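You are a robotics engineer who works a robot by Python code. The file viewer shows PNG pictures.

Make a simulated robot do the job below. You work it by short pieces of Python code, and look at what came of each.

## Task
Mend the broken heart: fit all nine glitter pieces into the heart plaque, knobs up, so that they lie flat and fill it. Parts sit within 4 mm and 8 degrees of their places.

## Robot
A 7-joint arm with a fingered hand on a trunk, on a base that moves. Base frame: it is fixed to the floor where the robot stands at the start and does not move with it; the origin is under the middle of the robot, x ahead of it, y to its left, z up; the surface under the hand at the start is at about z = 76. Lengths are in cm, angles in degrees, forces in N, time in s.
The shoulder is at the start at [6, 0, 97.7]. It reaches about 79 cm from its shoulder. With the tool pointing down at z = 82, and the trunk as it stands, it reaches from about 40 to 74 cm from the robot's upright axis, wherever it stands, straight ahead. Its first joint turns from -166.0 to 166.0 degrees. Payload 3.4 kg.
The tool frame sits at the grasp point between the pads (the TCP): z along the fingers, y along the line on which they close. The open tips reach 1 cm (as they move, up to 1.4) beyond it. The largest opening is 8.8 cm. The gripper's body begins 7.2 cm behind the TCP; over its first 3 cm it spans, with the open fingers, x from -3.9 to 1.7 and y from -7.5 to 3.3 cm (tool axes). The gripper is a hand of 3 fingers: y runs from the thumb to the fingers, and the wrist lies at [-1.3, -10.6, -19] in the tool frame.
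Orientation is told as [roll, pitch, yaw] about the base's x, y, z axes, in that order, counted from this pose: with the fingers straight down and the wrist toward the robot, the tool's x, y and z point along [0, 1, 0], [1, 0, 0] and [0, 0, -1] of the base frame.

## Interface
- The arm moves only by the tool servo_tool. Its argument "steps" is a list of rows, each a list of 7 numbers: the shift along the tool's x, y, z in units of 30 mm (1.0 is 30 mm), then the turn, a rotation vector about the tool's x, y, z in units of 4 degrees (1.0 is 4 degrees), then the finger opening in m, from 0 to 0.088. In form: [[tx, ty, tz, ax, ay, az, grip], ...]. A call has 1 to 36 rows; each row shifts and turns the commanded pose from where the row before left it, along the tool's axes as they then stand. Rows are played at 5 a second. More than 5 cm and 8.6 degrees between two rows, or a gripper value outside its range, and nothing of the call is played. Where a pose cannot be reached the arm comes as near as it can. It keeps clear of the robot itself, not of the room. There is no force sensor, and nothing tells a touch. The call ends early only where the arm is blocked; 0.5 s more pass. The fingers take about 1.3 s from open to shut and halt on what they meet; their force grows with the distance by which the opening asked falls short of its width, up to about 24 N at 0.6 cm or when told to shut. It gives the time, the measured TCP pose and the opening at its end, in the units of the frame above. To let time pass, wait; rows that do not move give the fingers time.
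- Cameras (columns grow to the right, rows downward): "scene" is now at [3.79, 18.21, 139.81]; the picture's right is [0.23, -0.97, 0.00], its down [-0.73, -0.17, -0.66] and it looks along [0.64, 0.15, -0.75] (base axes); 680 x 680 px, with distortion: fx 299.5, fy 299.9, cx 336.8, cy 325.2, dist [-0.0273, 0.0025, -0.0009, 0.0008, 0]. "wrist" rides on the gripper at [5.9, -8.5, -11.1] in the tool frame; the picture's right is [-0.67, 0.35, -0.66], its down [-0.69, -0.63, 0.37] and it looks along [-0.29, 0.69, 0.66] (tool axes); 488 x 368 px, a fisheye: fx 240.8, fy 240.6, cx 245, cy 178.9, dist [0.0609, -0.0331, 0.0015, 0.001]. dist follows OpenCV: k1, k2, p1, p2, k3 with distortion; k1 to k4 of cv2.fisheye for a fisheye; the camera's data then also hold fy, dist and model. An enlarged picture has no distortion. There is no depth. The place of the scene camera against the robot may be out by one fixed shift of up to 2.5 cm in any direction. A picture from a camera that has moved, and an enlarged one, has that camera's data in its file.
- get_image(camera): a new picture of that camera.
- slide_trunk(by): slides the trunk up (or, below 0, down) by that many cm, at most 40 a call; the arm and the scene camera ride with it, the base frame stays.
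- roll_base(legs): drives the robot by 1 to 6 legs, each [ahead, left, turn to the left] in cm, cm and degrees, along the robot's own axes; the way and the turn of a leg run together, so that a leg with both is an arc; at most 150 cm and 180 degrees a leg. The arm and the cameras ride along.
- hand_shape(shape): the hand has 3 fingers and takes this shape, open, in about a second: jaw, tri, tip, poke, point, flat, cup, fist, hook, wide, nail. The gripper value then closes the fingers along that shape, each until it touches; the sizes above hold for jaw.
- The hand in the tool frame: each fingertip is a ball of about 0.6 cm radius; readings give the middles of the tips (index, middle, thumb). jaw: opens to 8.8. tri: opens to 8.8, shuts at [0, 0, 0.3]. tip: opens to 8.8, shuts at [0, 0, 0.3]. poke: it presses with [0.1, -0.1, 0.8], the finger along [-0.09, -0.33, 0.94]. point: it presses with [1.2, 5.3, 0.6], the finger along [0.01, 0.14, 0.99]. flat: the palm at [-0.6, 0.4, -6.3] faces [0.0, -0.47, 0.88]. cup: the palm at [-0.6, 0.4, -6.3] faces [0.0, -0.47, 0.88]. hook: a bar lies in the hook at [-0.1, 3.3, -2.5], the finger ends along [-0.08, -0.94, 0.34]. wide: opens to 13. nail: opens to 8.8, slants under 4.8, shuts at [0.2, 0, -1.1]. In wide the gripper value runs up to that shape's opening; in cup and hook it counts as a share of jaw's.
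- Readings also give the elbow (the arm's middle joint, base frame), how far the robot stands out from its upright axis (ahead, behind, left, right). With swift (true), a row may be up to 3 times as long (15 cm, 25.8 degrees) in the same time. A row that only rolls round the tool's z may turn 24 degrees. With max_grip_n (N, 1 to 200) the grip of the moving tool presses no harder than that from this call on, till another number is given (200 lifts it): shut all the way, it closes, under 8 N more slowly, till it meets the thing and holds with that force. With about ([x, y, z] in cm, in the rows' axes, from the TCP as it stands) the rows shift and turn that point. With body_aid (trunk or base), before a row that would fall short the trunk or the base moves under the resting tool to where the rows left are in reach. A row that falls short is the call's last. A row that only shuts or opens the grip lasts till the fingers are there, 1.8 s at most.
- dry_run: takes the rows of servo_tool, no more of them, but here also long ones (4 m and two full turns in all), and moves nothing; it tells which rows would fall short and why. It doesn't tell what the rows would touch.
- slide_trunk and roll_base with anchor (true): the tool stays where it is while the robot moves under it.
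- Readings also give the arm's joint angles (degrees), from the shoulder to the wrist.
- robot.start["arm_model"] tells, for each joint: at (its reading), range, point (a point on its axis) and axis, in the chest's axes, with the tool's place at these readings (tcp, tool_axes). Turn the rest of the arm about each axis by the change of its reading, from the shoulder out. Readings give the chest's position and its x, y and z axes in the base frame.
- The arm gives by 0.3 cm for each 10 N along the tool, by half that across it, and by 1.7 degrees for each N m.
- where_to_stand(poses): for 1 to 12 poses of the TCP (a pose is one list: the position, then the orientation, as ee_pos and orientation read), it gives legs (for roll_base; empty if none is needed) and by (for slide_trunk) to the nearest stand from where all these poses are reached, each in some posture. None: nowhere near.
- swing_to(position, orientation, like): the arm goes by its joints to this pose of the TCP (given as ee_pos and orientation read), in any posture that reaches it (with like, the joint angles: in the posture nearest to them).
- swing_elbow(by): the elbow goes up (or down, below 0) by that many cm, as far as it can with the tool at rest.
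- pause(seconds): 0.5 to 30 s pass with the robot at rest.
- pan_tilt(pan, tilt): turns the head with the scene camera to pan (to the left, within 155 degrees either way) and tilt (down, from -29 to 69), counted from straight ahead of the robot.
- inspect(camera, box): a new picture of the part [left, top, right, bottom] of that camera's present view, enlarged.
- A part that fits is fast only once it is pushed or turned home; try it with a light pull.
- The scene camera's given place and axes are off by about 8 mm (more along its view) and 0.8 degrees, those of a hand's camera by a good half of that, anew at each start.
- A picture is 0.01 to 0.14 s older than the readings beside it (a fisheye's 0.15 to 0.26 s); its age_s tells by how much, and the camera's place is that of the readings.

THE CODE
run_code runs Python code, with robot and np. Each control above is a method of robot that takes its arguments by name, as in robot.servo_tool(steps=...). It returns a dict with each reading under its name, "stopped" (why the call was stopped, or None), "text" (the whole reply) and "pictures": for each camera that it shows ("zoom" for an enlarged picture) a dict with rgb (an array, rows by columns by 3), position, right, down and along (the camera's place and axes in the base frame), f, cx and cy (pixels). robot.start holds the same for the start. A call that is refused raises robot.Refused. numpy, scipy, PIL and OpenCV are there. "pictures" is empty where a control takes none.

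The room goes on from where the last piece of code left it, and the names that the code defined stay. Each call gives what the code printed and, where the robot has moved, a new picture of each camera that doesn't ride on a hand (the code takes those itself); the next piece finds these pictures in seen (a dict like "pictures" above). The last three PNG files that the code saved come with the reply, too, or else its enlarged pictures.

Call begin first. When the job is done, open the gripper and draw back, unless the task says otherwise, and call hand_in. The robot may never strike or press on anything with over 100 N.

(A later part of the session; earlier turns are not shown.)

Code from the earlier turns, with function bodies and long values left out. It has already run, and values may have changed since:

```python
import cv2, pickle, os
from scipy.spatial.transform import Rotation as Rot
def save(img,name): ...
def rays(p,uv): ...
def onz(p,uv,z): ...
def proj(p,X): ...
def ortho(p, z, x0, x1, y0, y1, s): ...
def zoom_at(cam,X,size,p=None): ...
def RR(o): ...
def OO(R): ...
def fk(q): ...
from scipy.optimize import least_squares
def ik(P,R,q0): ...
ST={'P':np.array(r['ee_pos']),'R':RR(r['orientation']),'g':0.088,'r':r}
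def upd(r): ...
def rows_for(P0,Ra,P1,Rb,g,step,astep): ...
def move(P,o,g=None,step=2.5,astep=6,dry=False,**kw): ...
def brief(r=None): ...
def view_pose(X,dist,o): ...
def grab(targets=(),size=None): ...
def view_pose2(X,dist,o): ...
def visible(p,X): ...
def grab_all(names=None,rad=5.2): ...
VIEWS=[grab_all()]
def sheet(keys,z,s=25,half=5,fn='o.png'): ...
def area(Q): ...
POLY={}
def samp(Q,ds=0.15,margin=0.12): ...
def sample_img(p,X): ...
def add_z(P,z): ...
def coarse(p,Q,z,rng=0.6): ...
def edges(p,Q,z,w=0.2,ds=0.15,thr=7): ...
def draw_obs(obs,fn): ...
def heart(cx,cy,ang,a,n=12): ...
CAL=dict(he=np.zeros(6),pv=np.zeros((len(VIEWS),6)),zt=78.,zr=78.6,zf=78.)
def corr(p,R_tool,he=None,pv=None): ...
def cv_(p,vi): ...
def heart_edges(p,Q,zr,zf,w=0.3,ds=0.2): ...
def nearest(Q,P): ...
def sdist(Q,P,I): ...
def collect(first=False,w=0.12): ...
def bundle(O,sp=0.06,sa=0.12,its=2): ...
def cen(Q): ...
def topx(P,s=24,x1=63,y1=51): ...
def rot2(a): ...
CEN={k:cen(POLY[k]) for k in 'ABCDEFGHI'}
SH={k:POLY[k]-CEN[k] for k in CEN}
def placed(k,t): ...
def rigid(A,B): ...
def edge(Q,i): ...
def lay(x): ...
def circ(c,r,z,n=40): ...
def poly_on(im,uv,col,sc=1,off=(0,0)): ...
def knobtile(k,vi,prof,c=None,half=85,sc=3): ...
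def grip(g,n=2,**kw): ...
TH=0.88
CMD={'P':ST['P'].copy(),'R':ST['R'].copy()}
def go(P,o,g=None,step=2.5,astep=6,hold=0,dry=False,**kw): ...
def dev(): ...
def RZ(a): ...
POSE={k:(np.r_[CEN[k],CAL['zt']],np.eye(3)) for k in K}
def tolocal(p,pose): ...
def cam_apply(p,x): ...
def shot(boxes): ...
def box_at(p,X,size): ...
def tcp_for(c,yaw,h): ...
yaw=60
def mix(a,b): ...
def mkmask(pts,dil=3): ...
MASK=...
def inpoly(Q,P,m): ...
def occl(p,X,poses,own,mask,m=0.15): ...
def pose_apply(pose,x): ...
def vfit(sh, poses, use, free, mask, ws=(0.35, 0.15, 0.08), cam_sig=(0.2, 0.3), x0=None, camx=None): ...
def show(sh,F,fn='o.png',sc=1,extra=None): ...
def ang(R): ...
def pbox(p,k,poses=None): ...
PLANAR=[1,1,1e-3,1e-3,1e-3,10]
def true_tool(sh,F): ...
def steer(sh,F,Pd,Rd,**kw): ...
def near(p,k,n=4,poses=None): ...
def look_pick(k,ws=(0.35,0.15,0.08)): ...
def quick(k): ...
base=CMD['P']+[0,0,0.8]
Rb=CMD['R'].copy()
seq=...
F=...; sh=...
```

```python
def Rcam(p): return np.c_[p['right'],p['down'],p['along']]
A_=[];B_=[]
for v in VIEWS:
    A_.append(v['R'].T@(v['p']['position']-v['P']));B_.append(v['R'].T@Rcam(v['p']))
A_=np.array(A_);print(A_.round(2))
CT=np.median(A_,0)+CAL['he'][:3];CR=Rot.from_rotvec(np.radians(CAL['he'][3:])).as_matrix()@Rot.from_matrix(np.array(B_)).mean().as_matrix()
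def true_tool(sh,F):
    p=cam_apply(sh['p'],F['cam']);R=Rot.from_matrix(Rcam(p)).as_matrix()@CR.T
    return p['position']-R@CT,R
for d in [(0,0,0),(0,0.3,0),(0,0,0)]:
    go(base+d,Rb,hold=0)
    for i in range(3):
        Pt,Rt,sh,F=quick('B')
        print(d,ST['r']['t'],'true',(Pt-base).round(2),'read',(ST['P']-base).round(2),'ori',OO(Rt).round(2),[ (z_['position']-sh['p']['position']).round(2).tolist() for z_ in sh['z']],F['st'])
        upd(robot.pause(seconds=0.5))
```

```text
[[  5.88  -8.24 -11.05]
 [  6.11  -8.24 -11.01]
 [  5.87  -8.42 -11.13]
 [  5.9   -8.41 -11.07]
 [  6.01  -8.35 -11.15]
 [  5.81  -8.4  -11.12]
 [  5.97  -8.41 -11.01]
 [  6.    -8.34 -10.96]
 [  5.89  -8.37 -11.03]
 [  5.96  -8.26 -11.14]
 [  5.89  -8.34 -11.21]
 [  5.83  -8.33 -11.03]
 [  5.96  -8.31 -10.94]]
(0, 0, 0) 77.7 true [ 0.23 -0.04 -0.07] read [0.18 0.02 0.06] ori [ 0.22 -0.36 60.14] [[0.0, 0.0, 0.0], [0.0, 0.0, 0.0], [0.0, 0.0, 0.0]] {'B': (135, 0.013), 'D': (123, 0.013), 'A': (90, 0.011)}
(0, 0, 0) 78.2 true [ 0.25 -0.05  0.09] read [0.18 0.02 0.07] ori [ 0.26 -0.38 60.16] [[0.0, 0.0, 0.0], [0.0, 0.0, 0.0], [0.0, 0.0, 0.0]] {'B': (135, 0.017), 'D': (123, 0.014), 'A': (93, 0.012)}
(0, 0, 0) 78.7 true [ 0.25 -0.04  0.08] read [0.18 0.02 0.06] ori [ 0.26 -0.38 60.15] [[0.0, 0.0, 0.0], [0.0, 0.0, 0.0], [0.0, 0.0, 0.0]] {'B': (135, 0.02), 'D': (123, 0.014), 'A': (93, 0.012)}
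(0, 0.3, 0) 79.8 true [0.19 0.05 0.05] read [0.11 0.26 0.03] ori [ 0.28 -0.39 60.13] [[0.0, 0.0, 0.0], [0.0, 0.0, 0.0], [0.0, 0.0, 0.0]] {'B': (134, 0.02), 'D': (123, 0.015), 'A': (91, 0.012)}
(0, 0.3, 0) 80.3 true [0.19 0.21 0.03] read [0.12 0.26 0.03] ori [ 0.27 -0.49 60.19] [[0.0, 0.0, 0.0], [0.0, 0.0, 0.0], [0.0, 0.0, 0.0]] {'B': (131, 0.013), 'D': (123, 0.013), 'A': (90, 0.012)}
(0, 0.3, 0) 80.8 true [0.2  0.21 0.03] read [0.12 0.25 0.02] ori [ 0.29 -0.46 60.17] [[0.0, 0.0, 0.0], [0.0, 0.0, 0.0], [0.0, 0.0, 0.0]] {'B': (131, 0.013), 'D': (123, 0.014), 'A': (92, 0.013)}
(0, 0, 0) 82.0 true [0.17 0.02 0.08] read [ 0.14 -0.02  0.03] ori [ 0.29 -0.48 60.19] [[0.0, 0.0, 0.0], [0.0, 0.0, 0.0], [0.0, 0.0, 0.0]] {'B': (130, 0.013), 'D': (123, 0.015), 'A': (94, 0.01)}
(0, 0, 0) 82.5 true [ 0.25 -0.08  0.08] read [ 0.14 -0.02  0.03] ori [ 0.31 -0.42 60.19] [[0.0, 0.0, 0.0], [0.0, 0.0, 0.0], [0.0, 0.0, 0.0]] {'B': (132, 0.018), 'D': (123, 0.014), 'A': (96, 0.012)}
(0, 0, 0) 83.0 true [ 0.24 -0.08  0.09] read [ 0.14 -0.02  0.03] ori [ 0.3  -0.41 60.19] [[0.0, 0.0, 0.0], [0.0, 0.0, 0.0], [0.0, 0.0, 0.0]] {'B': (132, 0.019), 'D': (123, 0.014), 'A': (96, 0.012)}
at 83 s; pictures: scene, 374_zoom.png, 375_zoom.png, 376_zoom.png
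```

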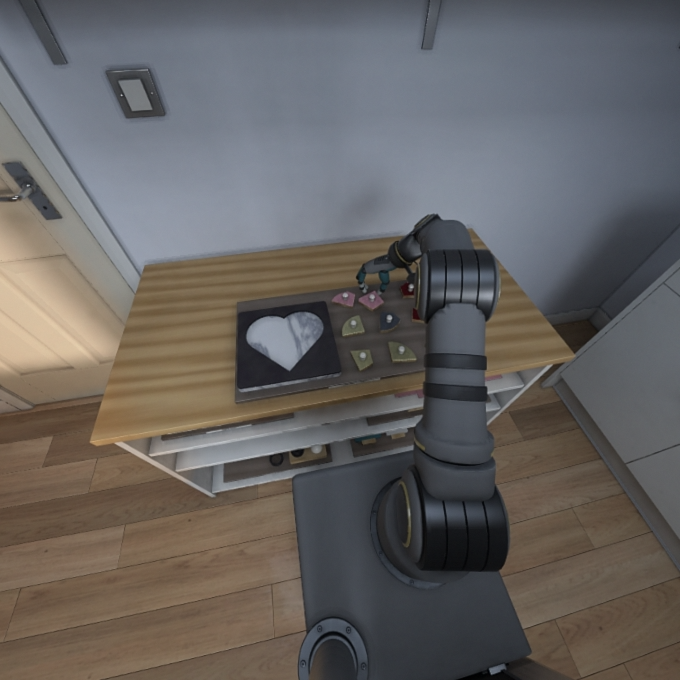

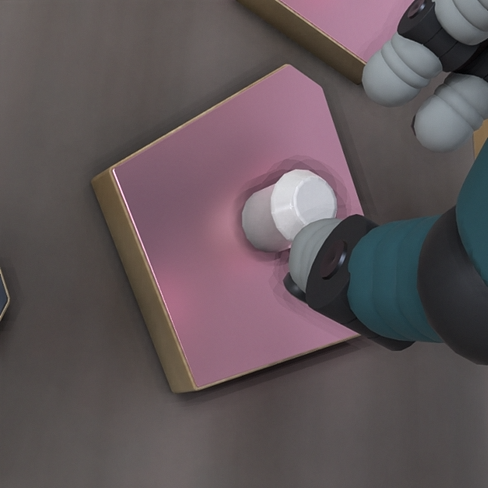

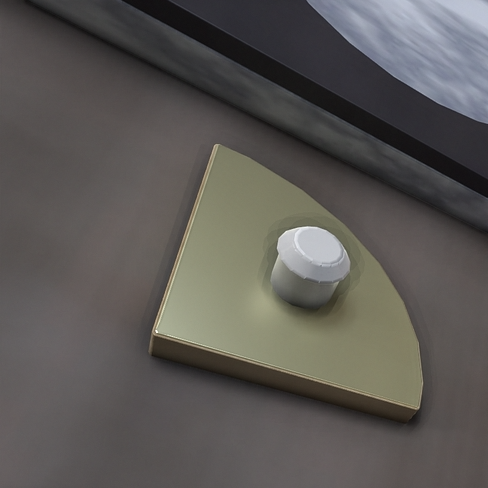

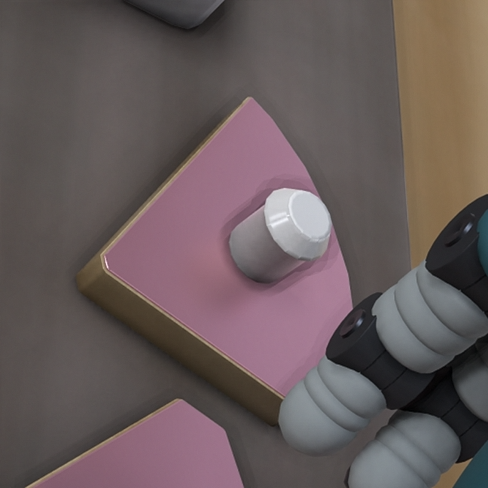

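```python
_shot=shot
def shot(boxes):
    upd(robot.pause(seconds=0.5));return _shot(boxes)
def near(p,k,n=3,poses=None):
    poses=poses or POSE;L=[]
    for j,(c,R) in poses.items():
        u,v=proj(p,c)[0]
        if j!=k and 50<u<300 and 35<v<335 and not(u>245 and 140<v<280) and np.linalg.norm(c-p['position'])<30:L.append((np.linalg.norm(c-poses[k][0]),j))
    return [j for _,j in sorted(L)[:n]]
def pbox(p,k,poses=None):
    c=(poses or POSE)[k][0];return box_at(p,c,min(170,max(82,8.5/np.linalg.norm(c-p['position'])*241)))
sh,F=look_pick('B');POSE['B']=F['poses']['B']
steer(sh,F,tcp_for(POSE['B'][0],yaw,3.0),RR([0,0,yaw]),step=1)
sh,F=look_pick('B');POSE['B']=F['poses']['B']
steer(sh,F,tcp_for(POSE['B'][0],yaw,1.2),RR([0,0,yaw]),step=0.6)
sh,F=look_pick('B');show(sh,F)
save(zoom_at('scene',POSE['B'][0],114)['rgb'],'o2.png')
```

```text
cam [-0.07  0.05  0.05 -0.17  0.07  0.04] pc [-0.01 -0.01  0.01] {'B': (225, 0.012), 'A': (96, 0.012), 'E': (118, 0.006), 'D': (123, 0.01)} knob in tool [-0.07 -0.17  3.63] ori [ 0.12 -0.29 60.  ] true-cmd [ 0.21 -0.06  0.11]
cam [-0.05 -0.06  0.09  0.04 -0.02 -0.04] pc [-0.02 -0.   -0.39] {'B': (122, 0.009), 'A': (84, 0.007), 'E': (118, 0.003), 'D': (130, 0.013)} knob in tool [-0.19  0.15  2.93] ori [-4.000e-02  5.000e-02  5.995e+01] true-cmd [ 0.17 -0.1   0.05]
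cam [-0.05 -0.12  0.08 -0.12  0.04 -0.06] pc [ 0.03  0.01 -0.11] {'B': (158, 0.007), 'A': (79, 0.009), 'E': (118, 0.006), 'D': (115, 0.011)} knob in tool [-0.23  0.1   1.2 ] ori [-0.11  0.22 60.  ] true-cmd [ 0.18 -0.06  0.05]
at 87 s; pictures: scene, o.png, o2.png
```

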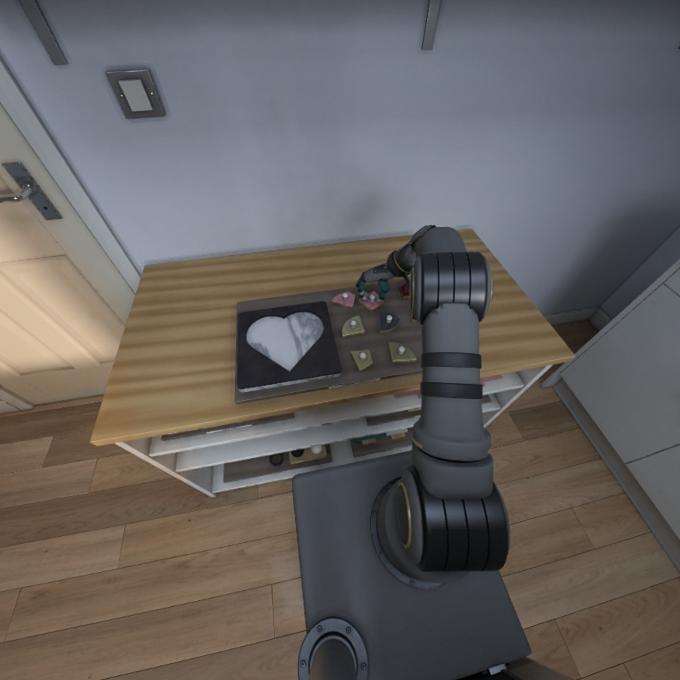

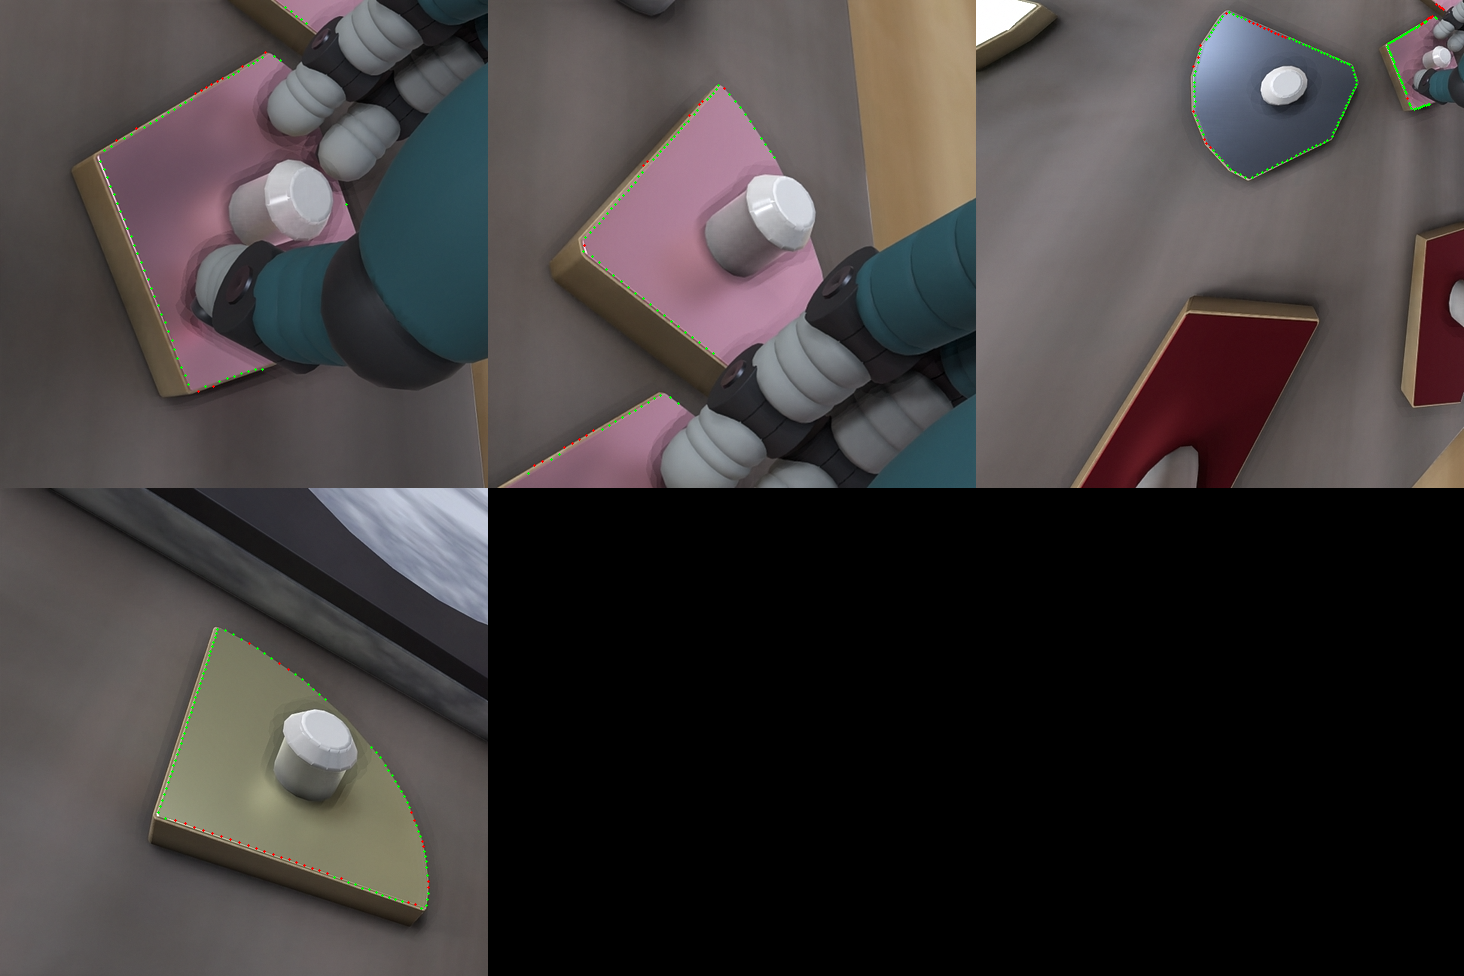

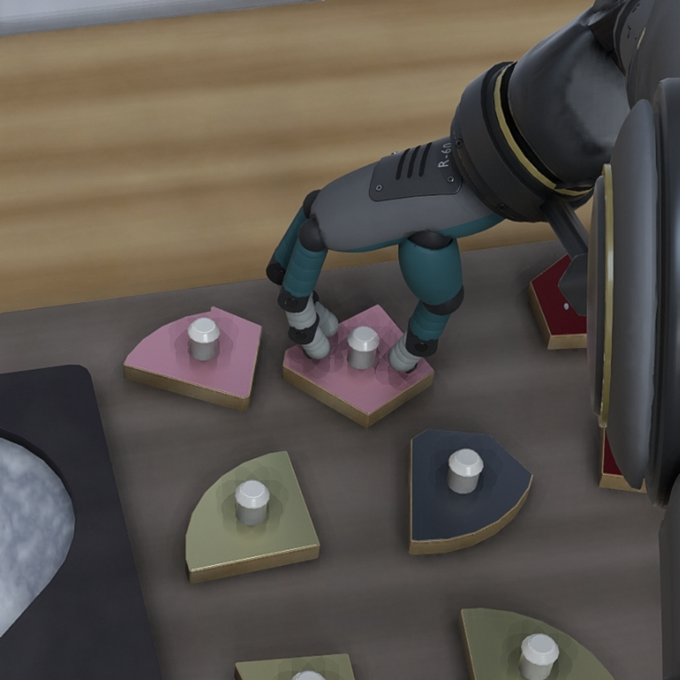

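```python
POSE['B']=F['poses']['B']
steer(sh,F,tcp_for(POSE['B'][0],yaw,1.14),RR([0,0,yaw]),step=0.6)
r=grip(0.0,n=3,max_grip_n=7);brief();print(r['fingertips'])
sh,F=look_pick('B');show(sh,F)
save(cv2.resize(sh['p']['rgb'],None,fx=2,fy=2),'w.png')
save(cv2.resize(sh['z'][0]['rgb'],None,fx=2,fy=2),'o2.png')
```

```text
89.3 [55.81, 13.63, 79.31] [0.2, -0.3, 59.9] 0.02 [11.9, 50.8, -12.0, 71.7, 53.7, 62.8, -106.9] None
[[0.51, 0.31, 0.4], [-0.93, 0.28, 0.27], [0.04, -0.62, 0.33]]
cam [-0.11 -0.09  0.04 -0.07 -0.01  0.09] pc [-0.38  0.13  6.56] {'B': (29, 0.034), 'A': (83, 0.007), 'E': (118, 0.005), 'D': (115, 0.013)} knob in tool [0.18 0.06 1.17] ori [ 2.0e-02 -2.5e-01  6.0e+01] true-cmd [ 0.15 -0.09  0.08]
at 90 s; pictures: scene, o.png, w.png, o2.png
```

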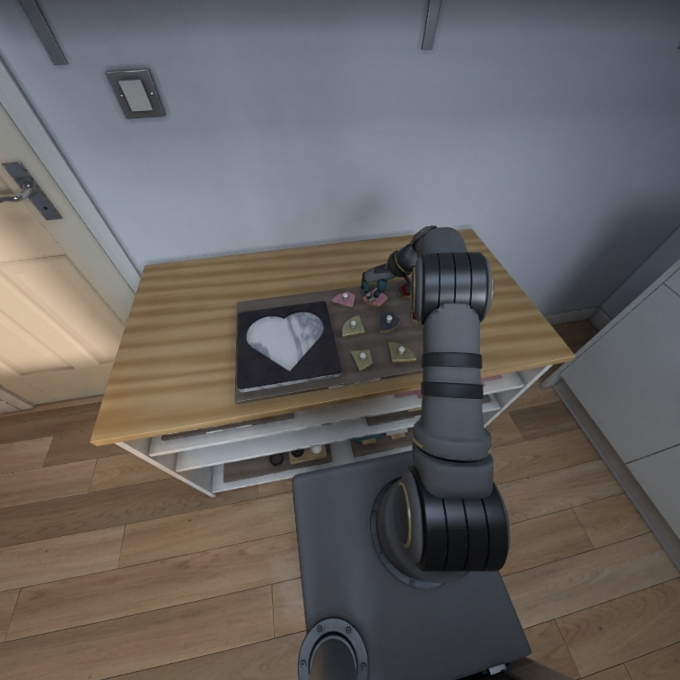

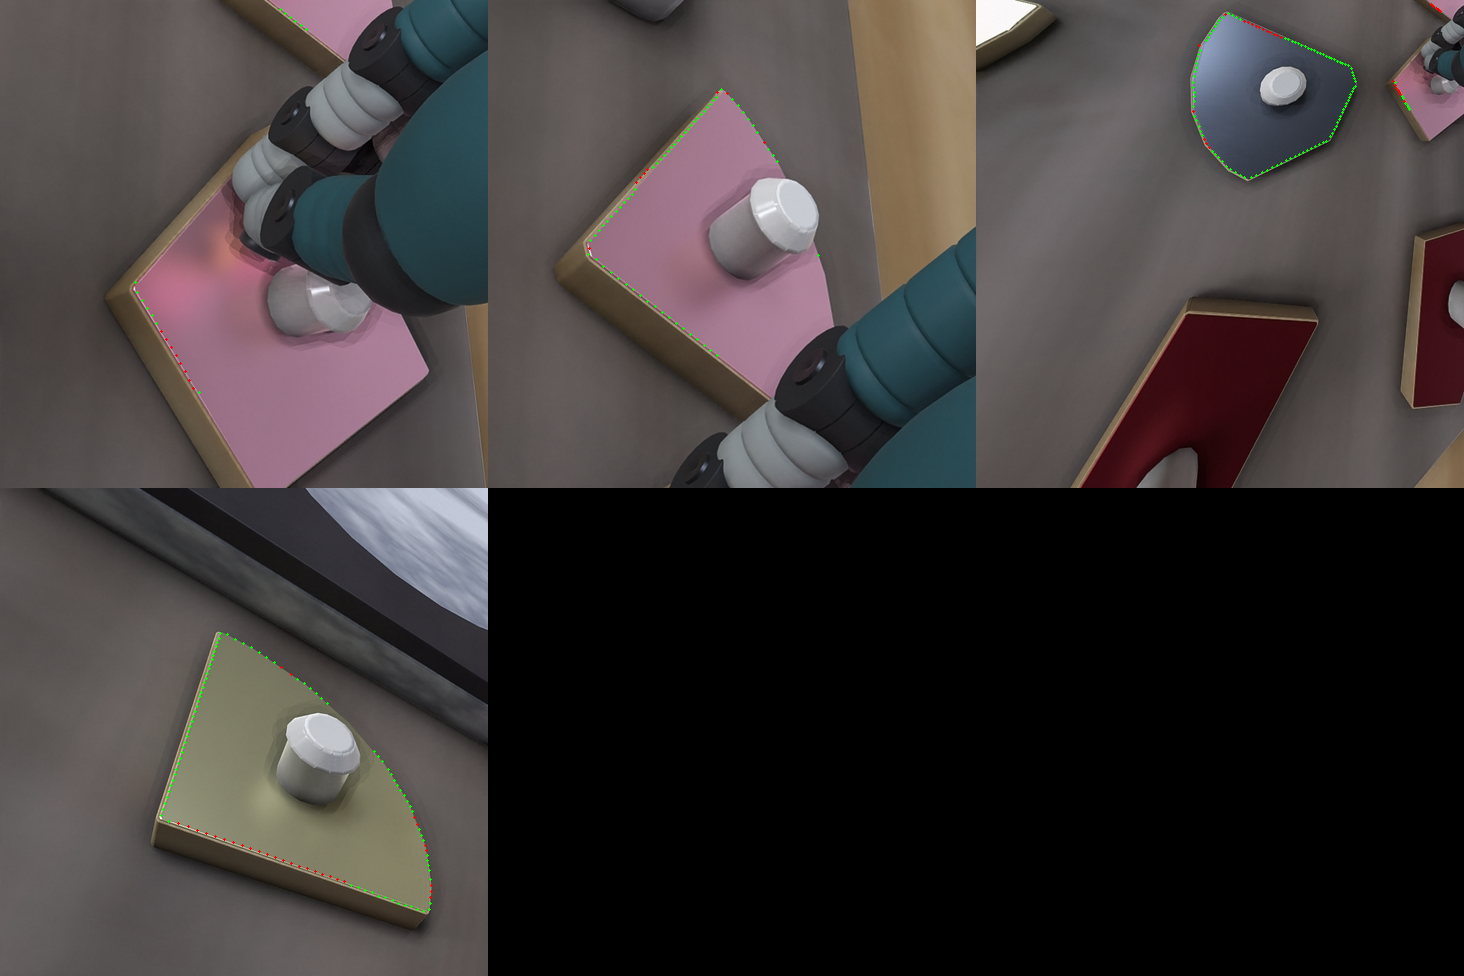

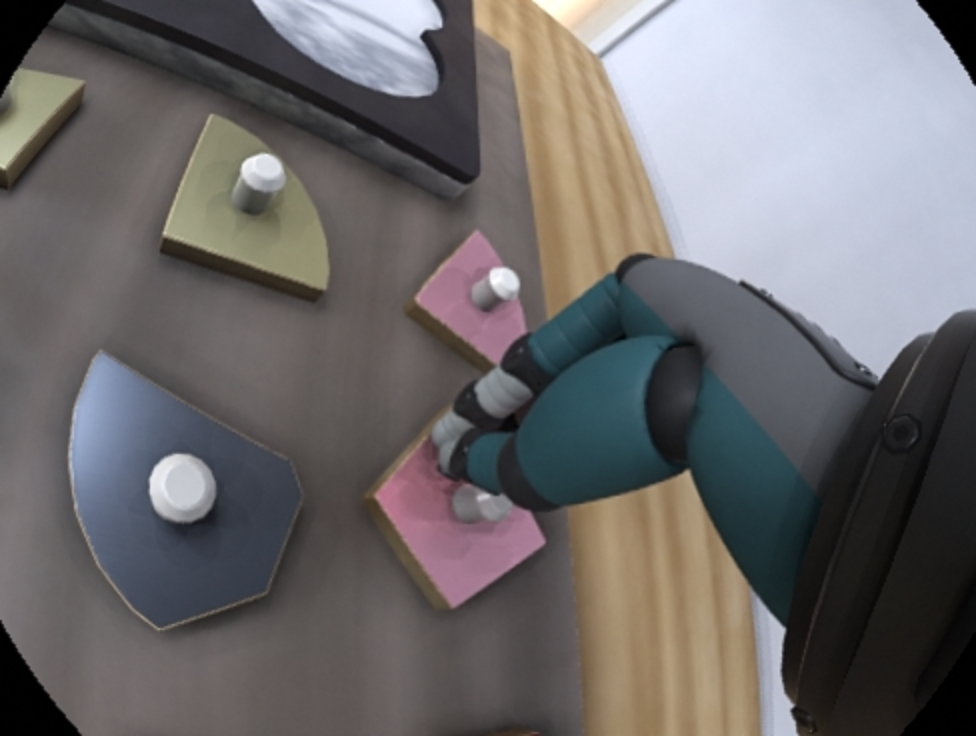

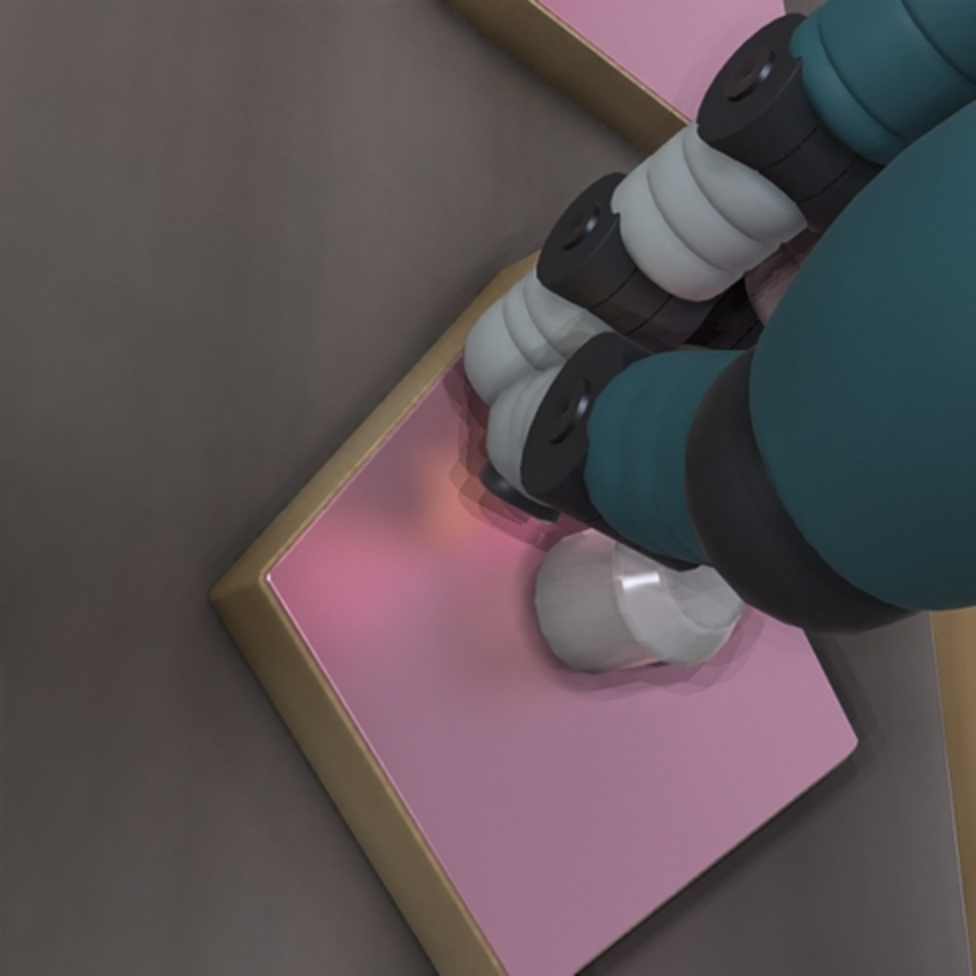

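```python
Pt,Rt=true_tool(sh,F);z0=cam_apply(sh['z'][0],F['cam'])
X=onz(z0,np.array([[268,577],[857,742]])/2,CAL['zt'])[:,:2]
t=rigid(SH['B'][[0,2]],X);print(t,np.linalg.norm(X[0]-X[1]),np.linalg.norm(SH['B'][0]-SH['B'][2]))
POSE['B']=(np.r_[t[:2],CAL['zt']],RZ(t[2]));print('knob in tool',Rt.T@(POSE['B'][0]-Pt))
r=grip(0.022)
go(CMD['P']+[0,0,8],CMD['R'],step=1.5)
ims=[]
for shape in ('tri','tip','jaw'):
    r=robot.hand_shape(shape=shape)
    for g in (0.026,0.018,0.013,0.009,0.005):
        r=grip(g);print(shape,g,r['opening'],r['fingertips'])
        if g==0.013:
            robot.pause(seconds=0.5)
            ims.append(np.vstack([zoom_at('wrist',ST['P']+[0,0,0],110)['rgb'],cv2.resize(zoom_at('scene',ST['P'],60)['rgb'],(488,488))]))
save(np.hstack(ims),'o.png')
```

```text
[56.88565751 12.14070857 12.32647233] 6.927667932863098 6.988461977453804
knob in tool [-1.64469404 -0.68290166  1.16863134]
tri 0.026 2.51 [[0.73, 1.89, 0.43], [-0.69, 1.89, 0.31], [0.03, -1.94, 0.26]]
tri 0.018 1.84 [[0.63, 1.47, 0.28], [-0.65, 1.48, 0.32], [-0.05, -1.51, 0.28]]
tri 0.013 1.37 [[0.69, 1.23, 0.35], [-0.73, 1.15, 0.37], [0.03, -1.08, 0.12]]
tri 0.009 1.02 [[0.67, 1.01, 0.27], [-0.71, 1.02, 0.3], [0.02, -1.12, 0.17]]
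tri 0.005 0.5 [[0.65, 0.75, 0.28], [-0.67, 0.69, 0.25], [-0.04, -0.94, 0.2]]
tip 0.026 2.64 [[0.15, 1.88, 0.29], [-0.76, -0.32, -3.87], [0.01, -1.89, 0.21]]
tip 0.018 1.53 [[0.13, 1.54, 0.44], [-0.76, -0.32, -3.87], [-0.02, -1.56, 0.31]]
tip 0.013 1.16 [[0.0, 1.19, 0.36], [-0.68, -0.32, -4.02], [-0.01, -1.24, 0.12]]
tip 0.009 0.87 [[0.13, 1.02, 0.38], [-0.68, -0.32, -4.02], [0.01, -1.15, 0.2]]
tip 0.005 0.65 [[0.04, 0.93, 0.35], [-0.7, -0.25, -3.95], [0.09, -0.89, 0.2]]
jaw 0.026 2.7 [[0.5, 1.92, 0.3], [-0.93, 1.95, 0.27], [0.0, -1.93, 0.18]]
jaw 0.018 2.03 [[0.57, 1.46, 0.28], [-0.93, 1.51, 0.26], [0.01, -1.56, 0.18]]
jaw 0.013 1.29 [[0.42, 1.25, 0.41], [-0.92, 1.31, 0.28], [-0.07, -1.3, 0.24]]
jaw 0.009 1.08 [[0.46, 0.93, 0.34], [-0.88, 1.14, 0.32], [0.01, -1.09, 0.18]]
jaw 0.005 0.54 [[0.54, 0.84, 0.31], [-0.9, 0.85, 0.32], [-0.01, -0.81, 0.26]]
at 116 s; pictures: scene, o.png
```

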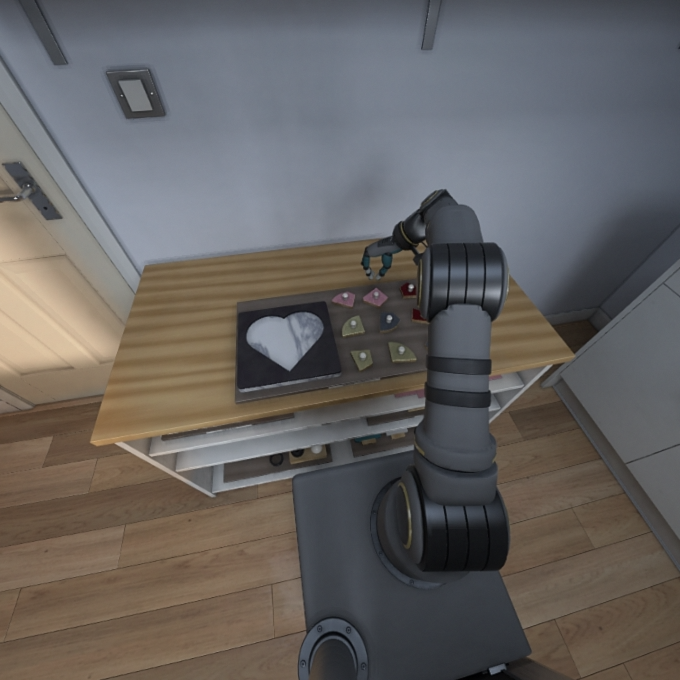

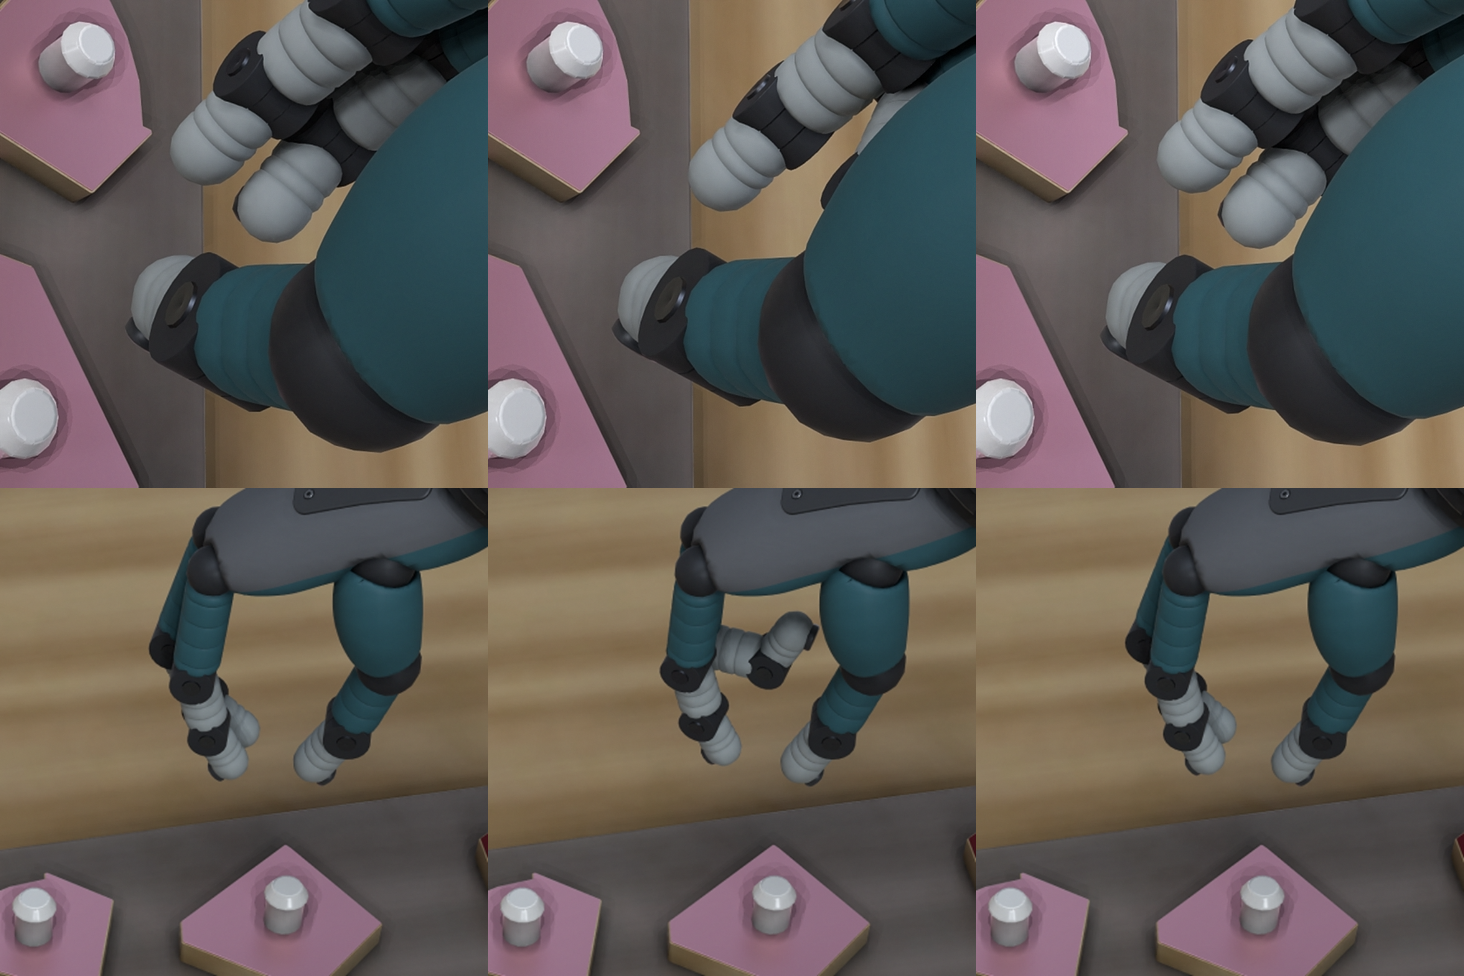

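```python
r=robot.hand_shape(shape='tri');r=grip(0.024)
KN=np.array([0.0,0.1,0])
MASK['open']=mkmask([(442,395),(465,362),(492,333),(530,300),(630,250),(760,275),(976,300),(976,736),(790,736),(790,630),(730,580),(690,485),(560,548),(530,557),(470,548),(410,515),(408,490),(425,465),(500,468),(510,445),(480,441),(470,418)])
yaw=72
go(tcp_for(POSE['B'][0],yaw,5)-[0.17,-0.08,0.05],[0,0,yaw])
sh,F=look_pick('B');POSE['B']=F['poses']['B']
steer(sh,F,tcp_for(POSE['B'][0],yaw,3.0),RR([0,0,yaw]),step=1)
sh,F=look_pick('B');POSE['B']=F['poses']['B']
steer(sh,F,tcp_for(POSE['B'][0],yaw,1.17),RR([0,0,yaw]),step=0.6)
sh,F=look_pick('B');POSE['B']=F['poses']['B']
ims=[]
def two():
    return np.vstack([robot.inspect(camera='wrist',box=[175,170,285,280])['pictures']['zoom']['rgb'],cv2.resize(zoom_at('scene',ST['P'],50)['rgb'],(488,488))])
ims.append(two())
for g in (0.016,0.012,0.008):
    r=grip(g,n=2,max_grip_n=10);robot.pause(seconds=0.5);print(g,r['opening'],r['fingertips']);ims.append(two())
save(np.hstack(ims),'o.png')
```

```text
cam [-0.03 -0.26 -0.13  0.39 -0.13 -0.19] pc [-0.02 -0.07 -0.71] {'B': (115, 0.007), 'A': (83, 0.015), 'E': (120, 0.017), 'D': (144, 0.011)} knob in tool [-0.11 -0.11  4.82] ori [ 0.09 -0.64 71.97] true-cmd [ 0.1   0.03 -0.12]
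cam [-0.13 -0.24 -0.12  0.27 -0.17 -0.24] pc [-0.02  0.03  0.07] {'B': (109, 0.008), 'A': (79, 0.012), 'E': (123, 0.018), 'D': (142, 0.011)} knob in tool [0.13 0.12 3.12] ori [-2.000e-02 -3.000e-02  7.192e+01] true-cmd [ 0.2  0.  -0. ]
cam [-0.05 -0.07  0.12  0.01 -0.01 -0.15] pc [0.02 0.01 0.19] {'B': (69, 0.007), 'E': (124, 0.016), 'D': (155, 0.006)} knob in tool [0.03 0.15 1.2 ] ori [-5.000e-02  2.400e-01  7.196e+01] true-cmd [ 0.23 -0.04  0.03]
0.016 1.76 [[0.73, 1.4, 0.29], [-0.83, 1.52, 0.29], [-0.03, -1.35, 0.2]]
0.012 1.35 [[0.72, 1.03, 0.31], [-0.66, 1.09, 0.18], [-0.06, -0.76, 0.12]]
0.008 0.99 [[0.63, 0.97, 0.26], [-0.68, 0.97, 0.4], [0.03, -0.87, 0.22]]
at 129 s; pictures: scene, o.png
```

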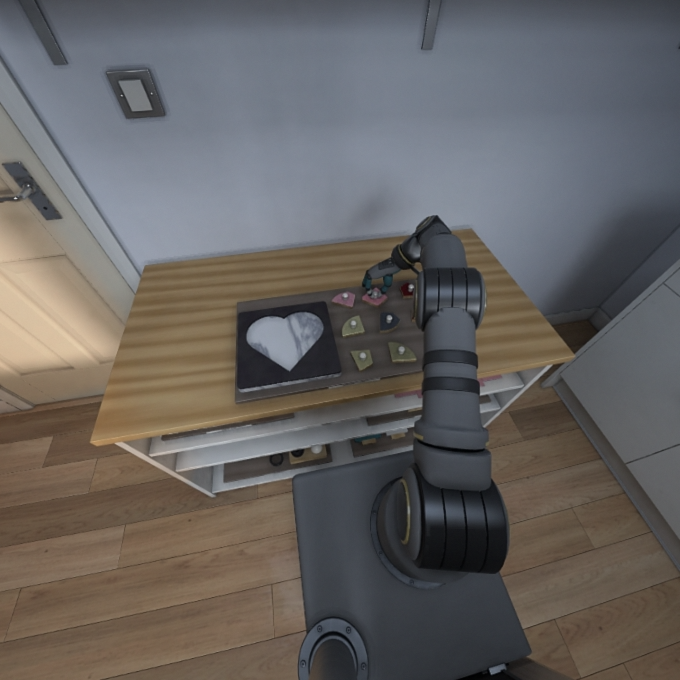

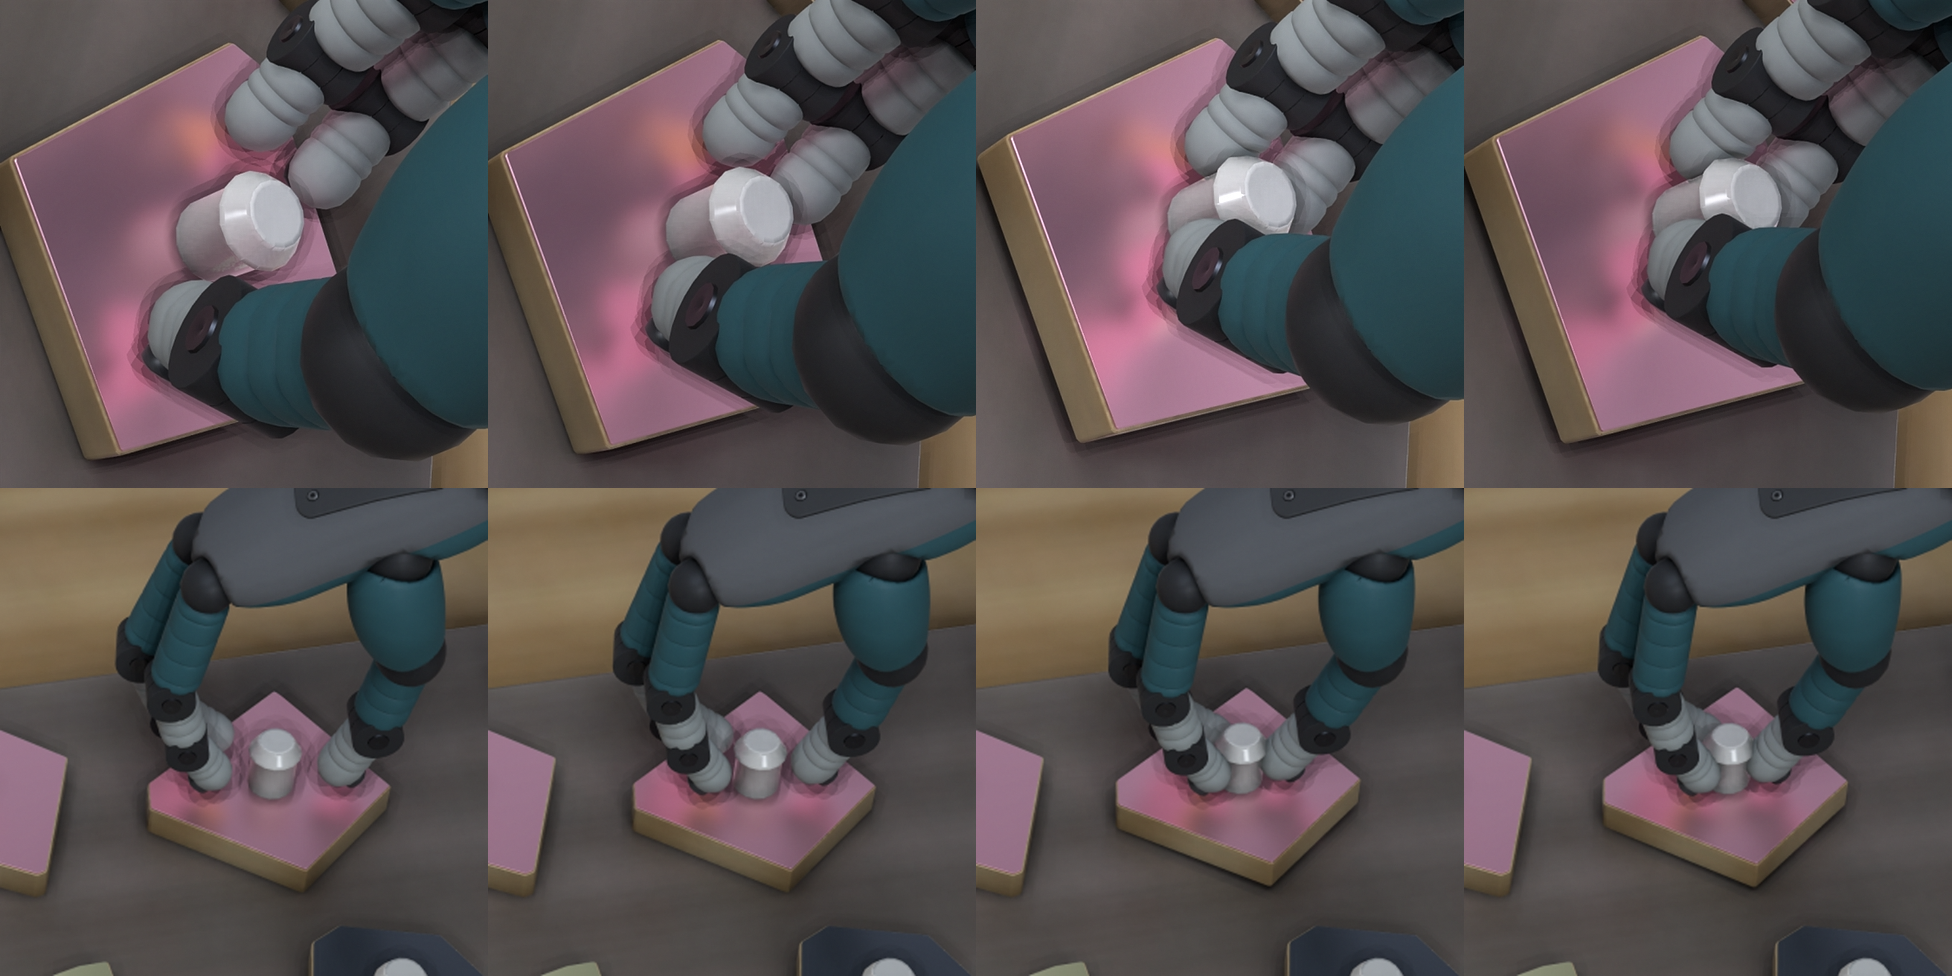

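```python
MASK['grip']=mkmask([(436,420),(455,395),(478,365),(515,325),(630,250),(760,275),(976,300),(976,736),(790,736),(790,630),(730,580),(690,480),(560,522),(525,522),(470,505),(425,480),(424,455),(440,440)])
FULL=[0.3,0.3,0.3,5,5,8]
def tilt(R): return np.degrees(Rot.from_matrix(R@RZ(-ang(R))).as_rotvec()[:2])
HELD={}
def look_held(k,others=None,ws=(0.3,0.15,0.08),sig=FULL,cam_sig=(0.2,0.3),boxes=None):
    ks=[]
    poses=dict(POSE)
    def bx(p):
        if k in HELD:
            R=Rot.from_matrix(Rcam(p)).as_matrix()@CR.T;P=p['position']-R@CT
            poses[k]=(P+R@HELD[k][0],R@HELD[k][1])
        ks.extend(near(p,k,poses=poses) if others is None else others)
        return [box_at(p,poses[k][0],135)]+([pbox(p,j) for j in ks] if boxes is None else boxes(p))
    sh=shot(bx);F=vfit(sh,poses,[k]+ks,{k:sig},MASK['grip'],ws=ws,cam_sig=cam_sig)
    Pt,Rt=true_tool(sh,F);c,R=F['poses'][k];HELD[k]=(Rt.T@(c-Pt),Rt.T@R)
    print('cam',F['cam'].round(2),F['st'],'\n  piece',c.round(2),'yaw %.2f'%ang(R),'tilt',tilt(R).round(2),'sd',F['sd'][6:].round(2),'in tool',HELD[k][0].round(2),OO(HELD[k][1].T).round(1),'tool',Pt.round(2))
    return sh,F
sh,F=look_held('B');show(sh,F,'o1.png')
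go(CMD['P']+[0,0,3],CMD['R'],step=0.8)
sh,F=look_held('B');show(sh,F,'o2.png');print(ST['r']['opening'],ST['r']['fingertips'])
save(two(),'o.png')
```

```text
cam [-0.06 -0.11  0.09  0.2   0.02 -0.17] {'B': (84, 0.003), 'E': (124, 0.02), 'D': (155, 0.006)} 
  piece [56.93 12.3  78.37] yaw 8.57 tilt [-2.72  1.28] sd [0.02 0.02 0.04 0.41 0.68 0.23] in tool [0.02 0.36 1.03] [-0.3 -2.9 63.3] tool [56.84 11.95 79.39]
cam [ 0.09 -0.17  0.08  0.19 -0.14 -0.08] {'B': (110, 0.005), 'A': (111, 0.012), 'E': (120, 0.015), 'D': (143, 0.018)} 
  piece [56.95 12.17 81.24] yaw 13.32 tilt [-2.36  1.42] sd [0.02 0.01 0.03 0.35 0.63 0.21] in tool [0.   0.37 1.13] [-0.6 -2.7 58.6] tool [56.83 11.81 82.38]
0.95 [[0.63, 0.97, 0.26], [-0.7, 0.95, 0.32], [-0.06, -0.89, 0.2]]
at 131 s; pictures: scene, o1.png, o2.png, o.png
```

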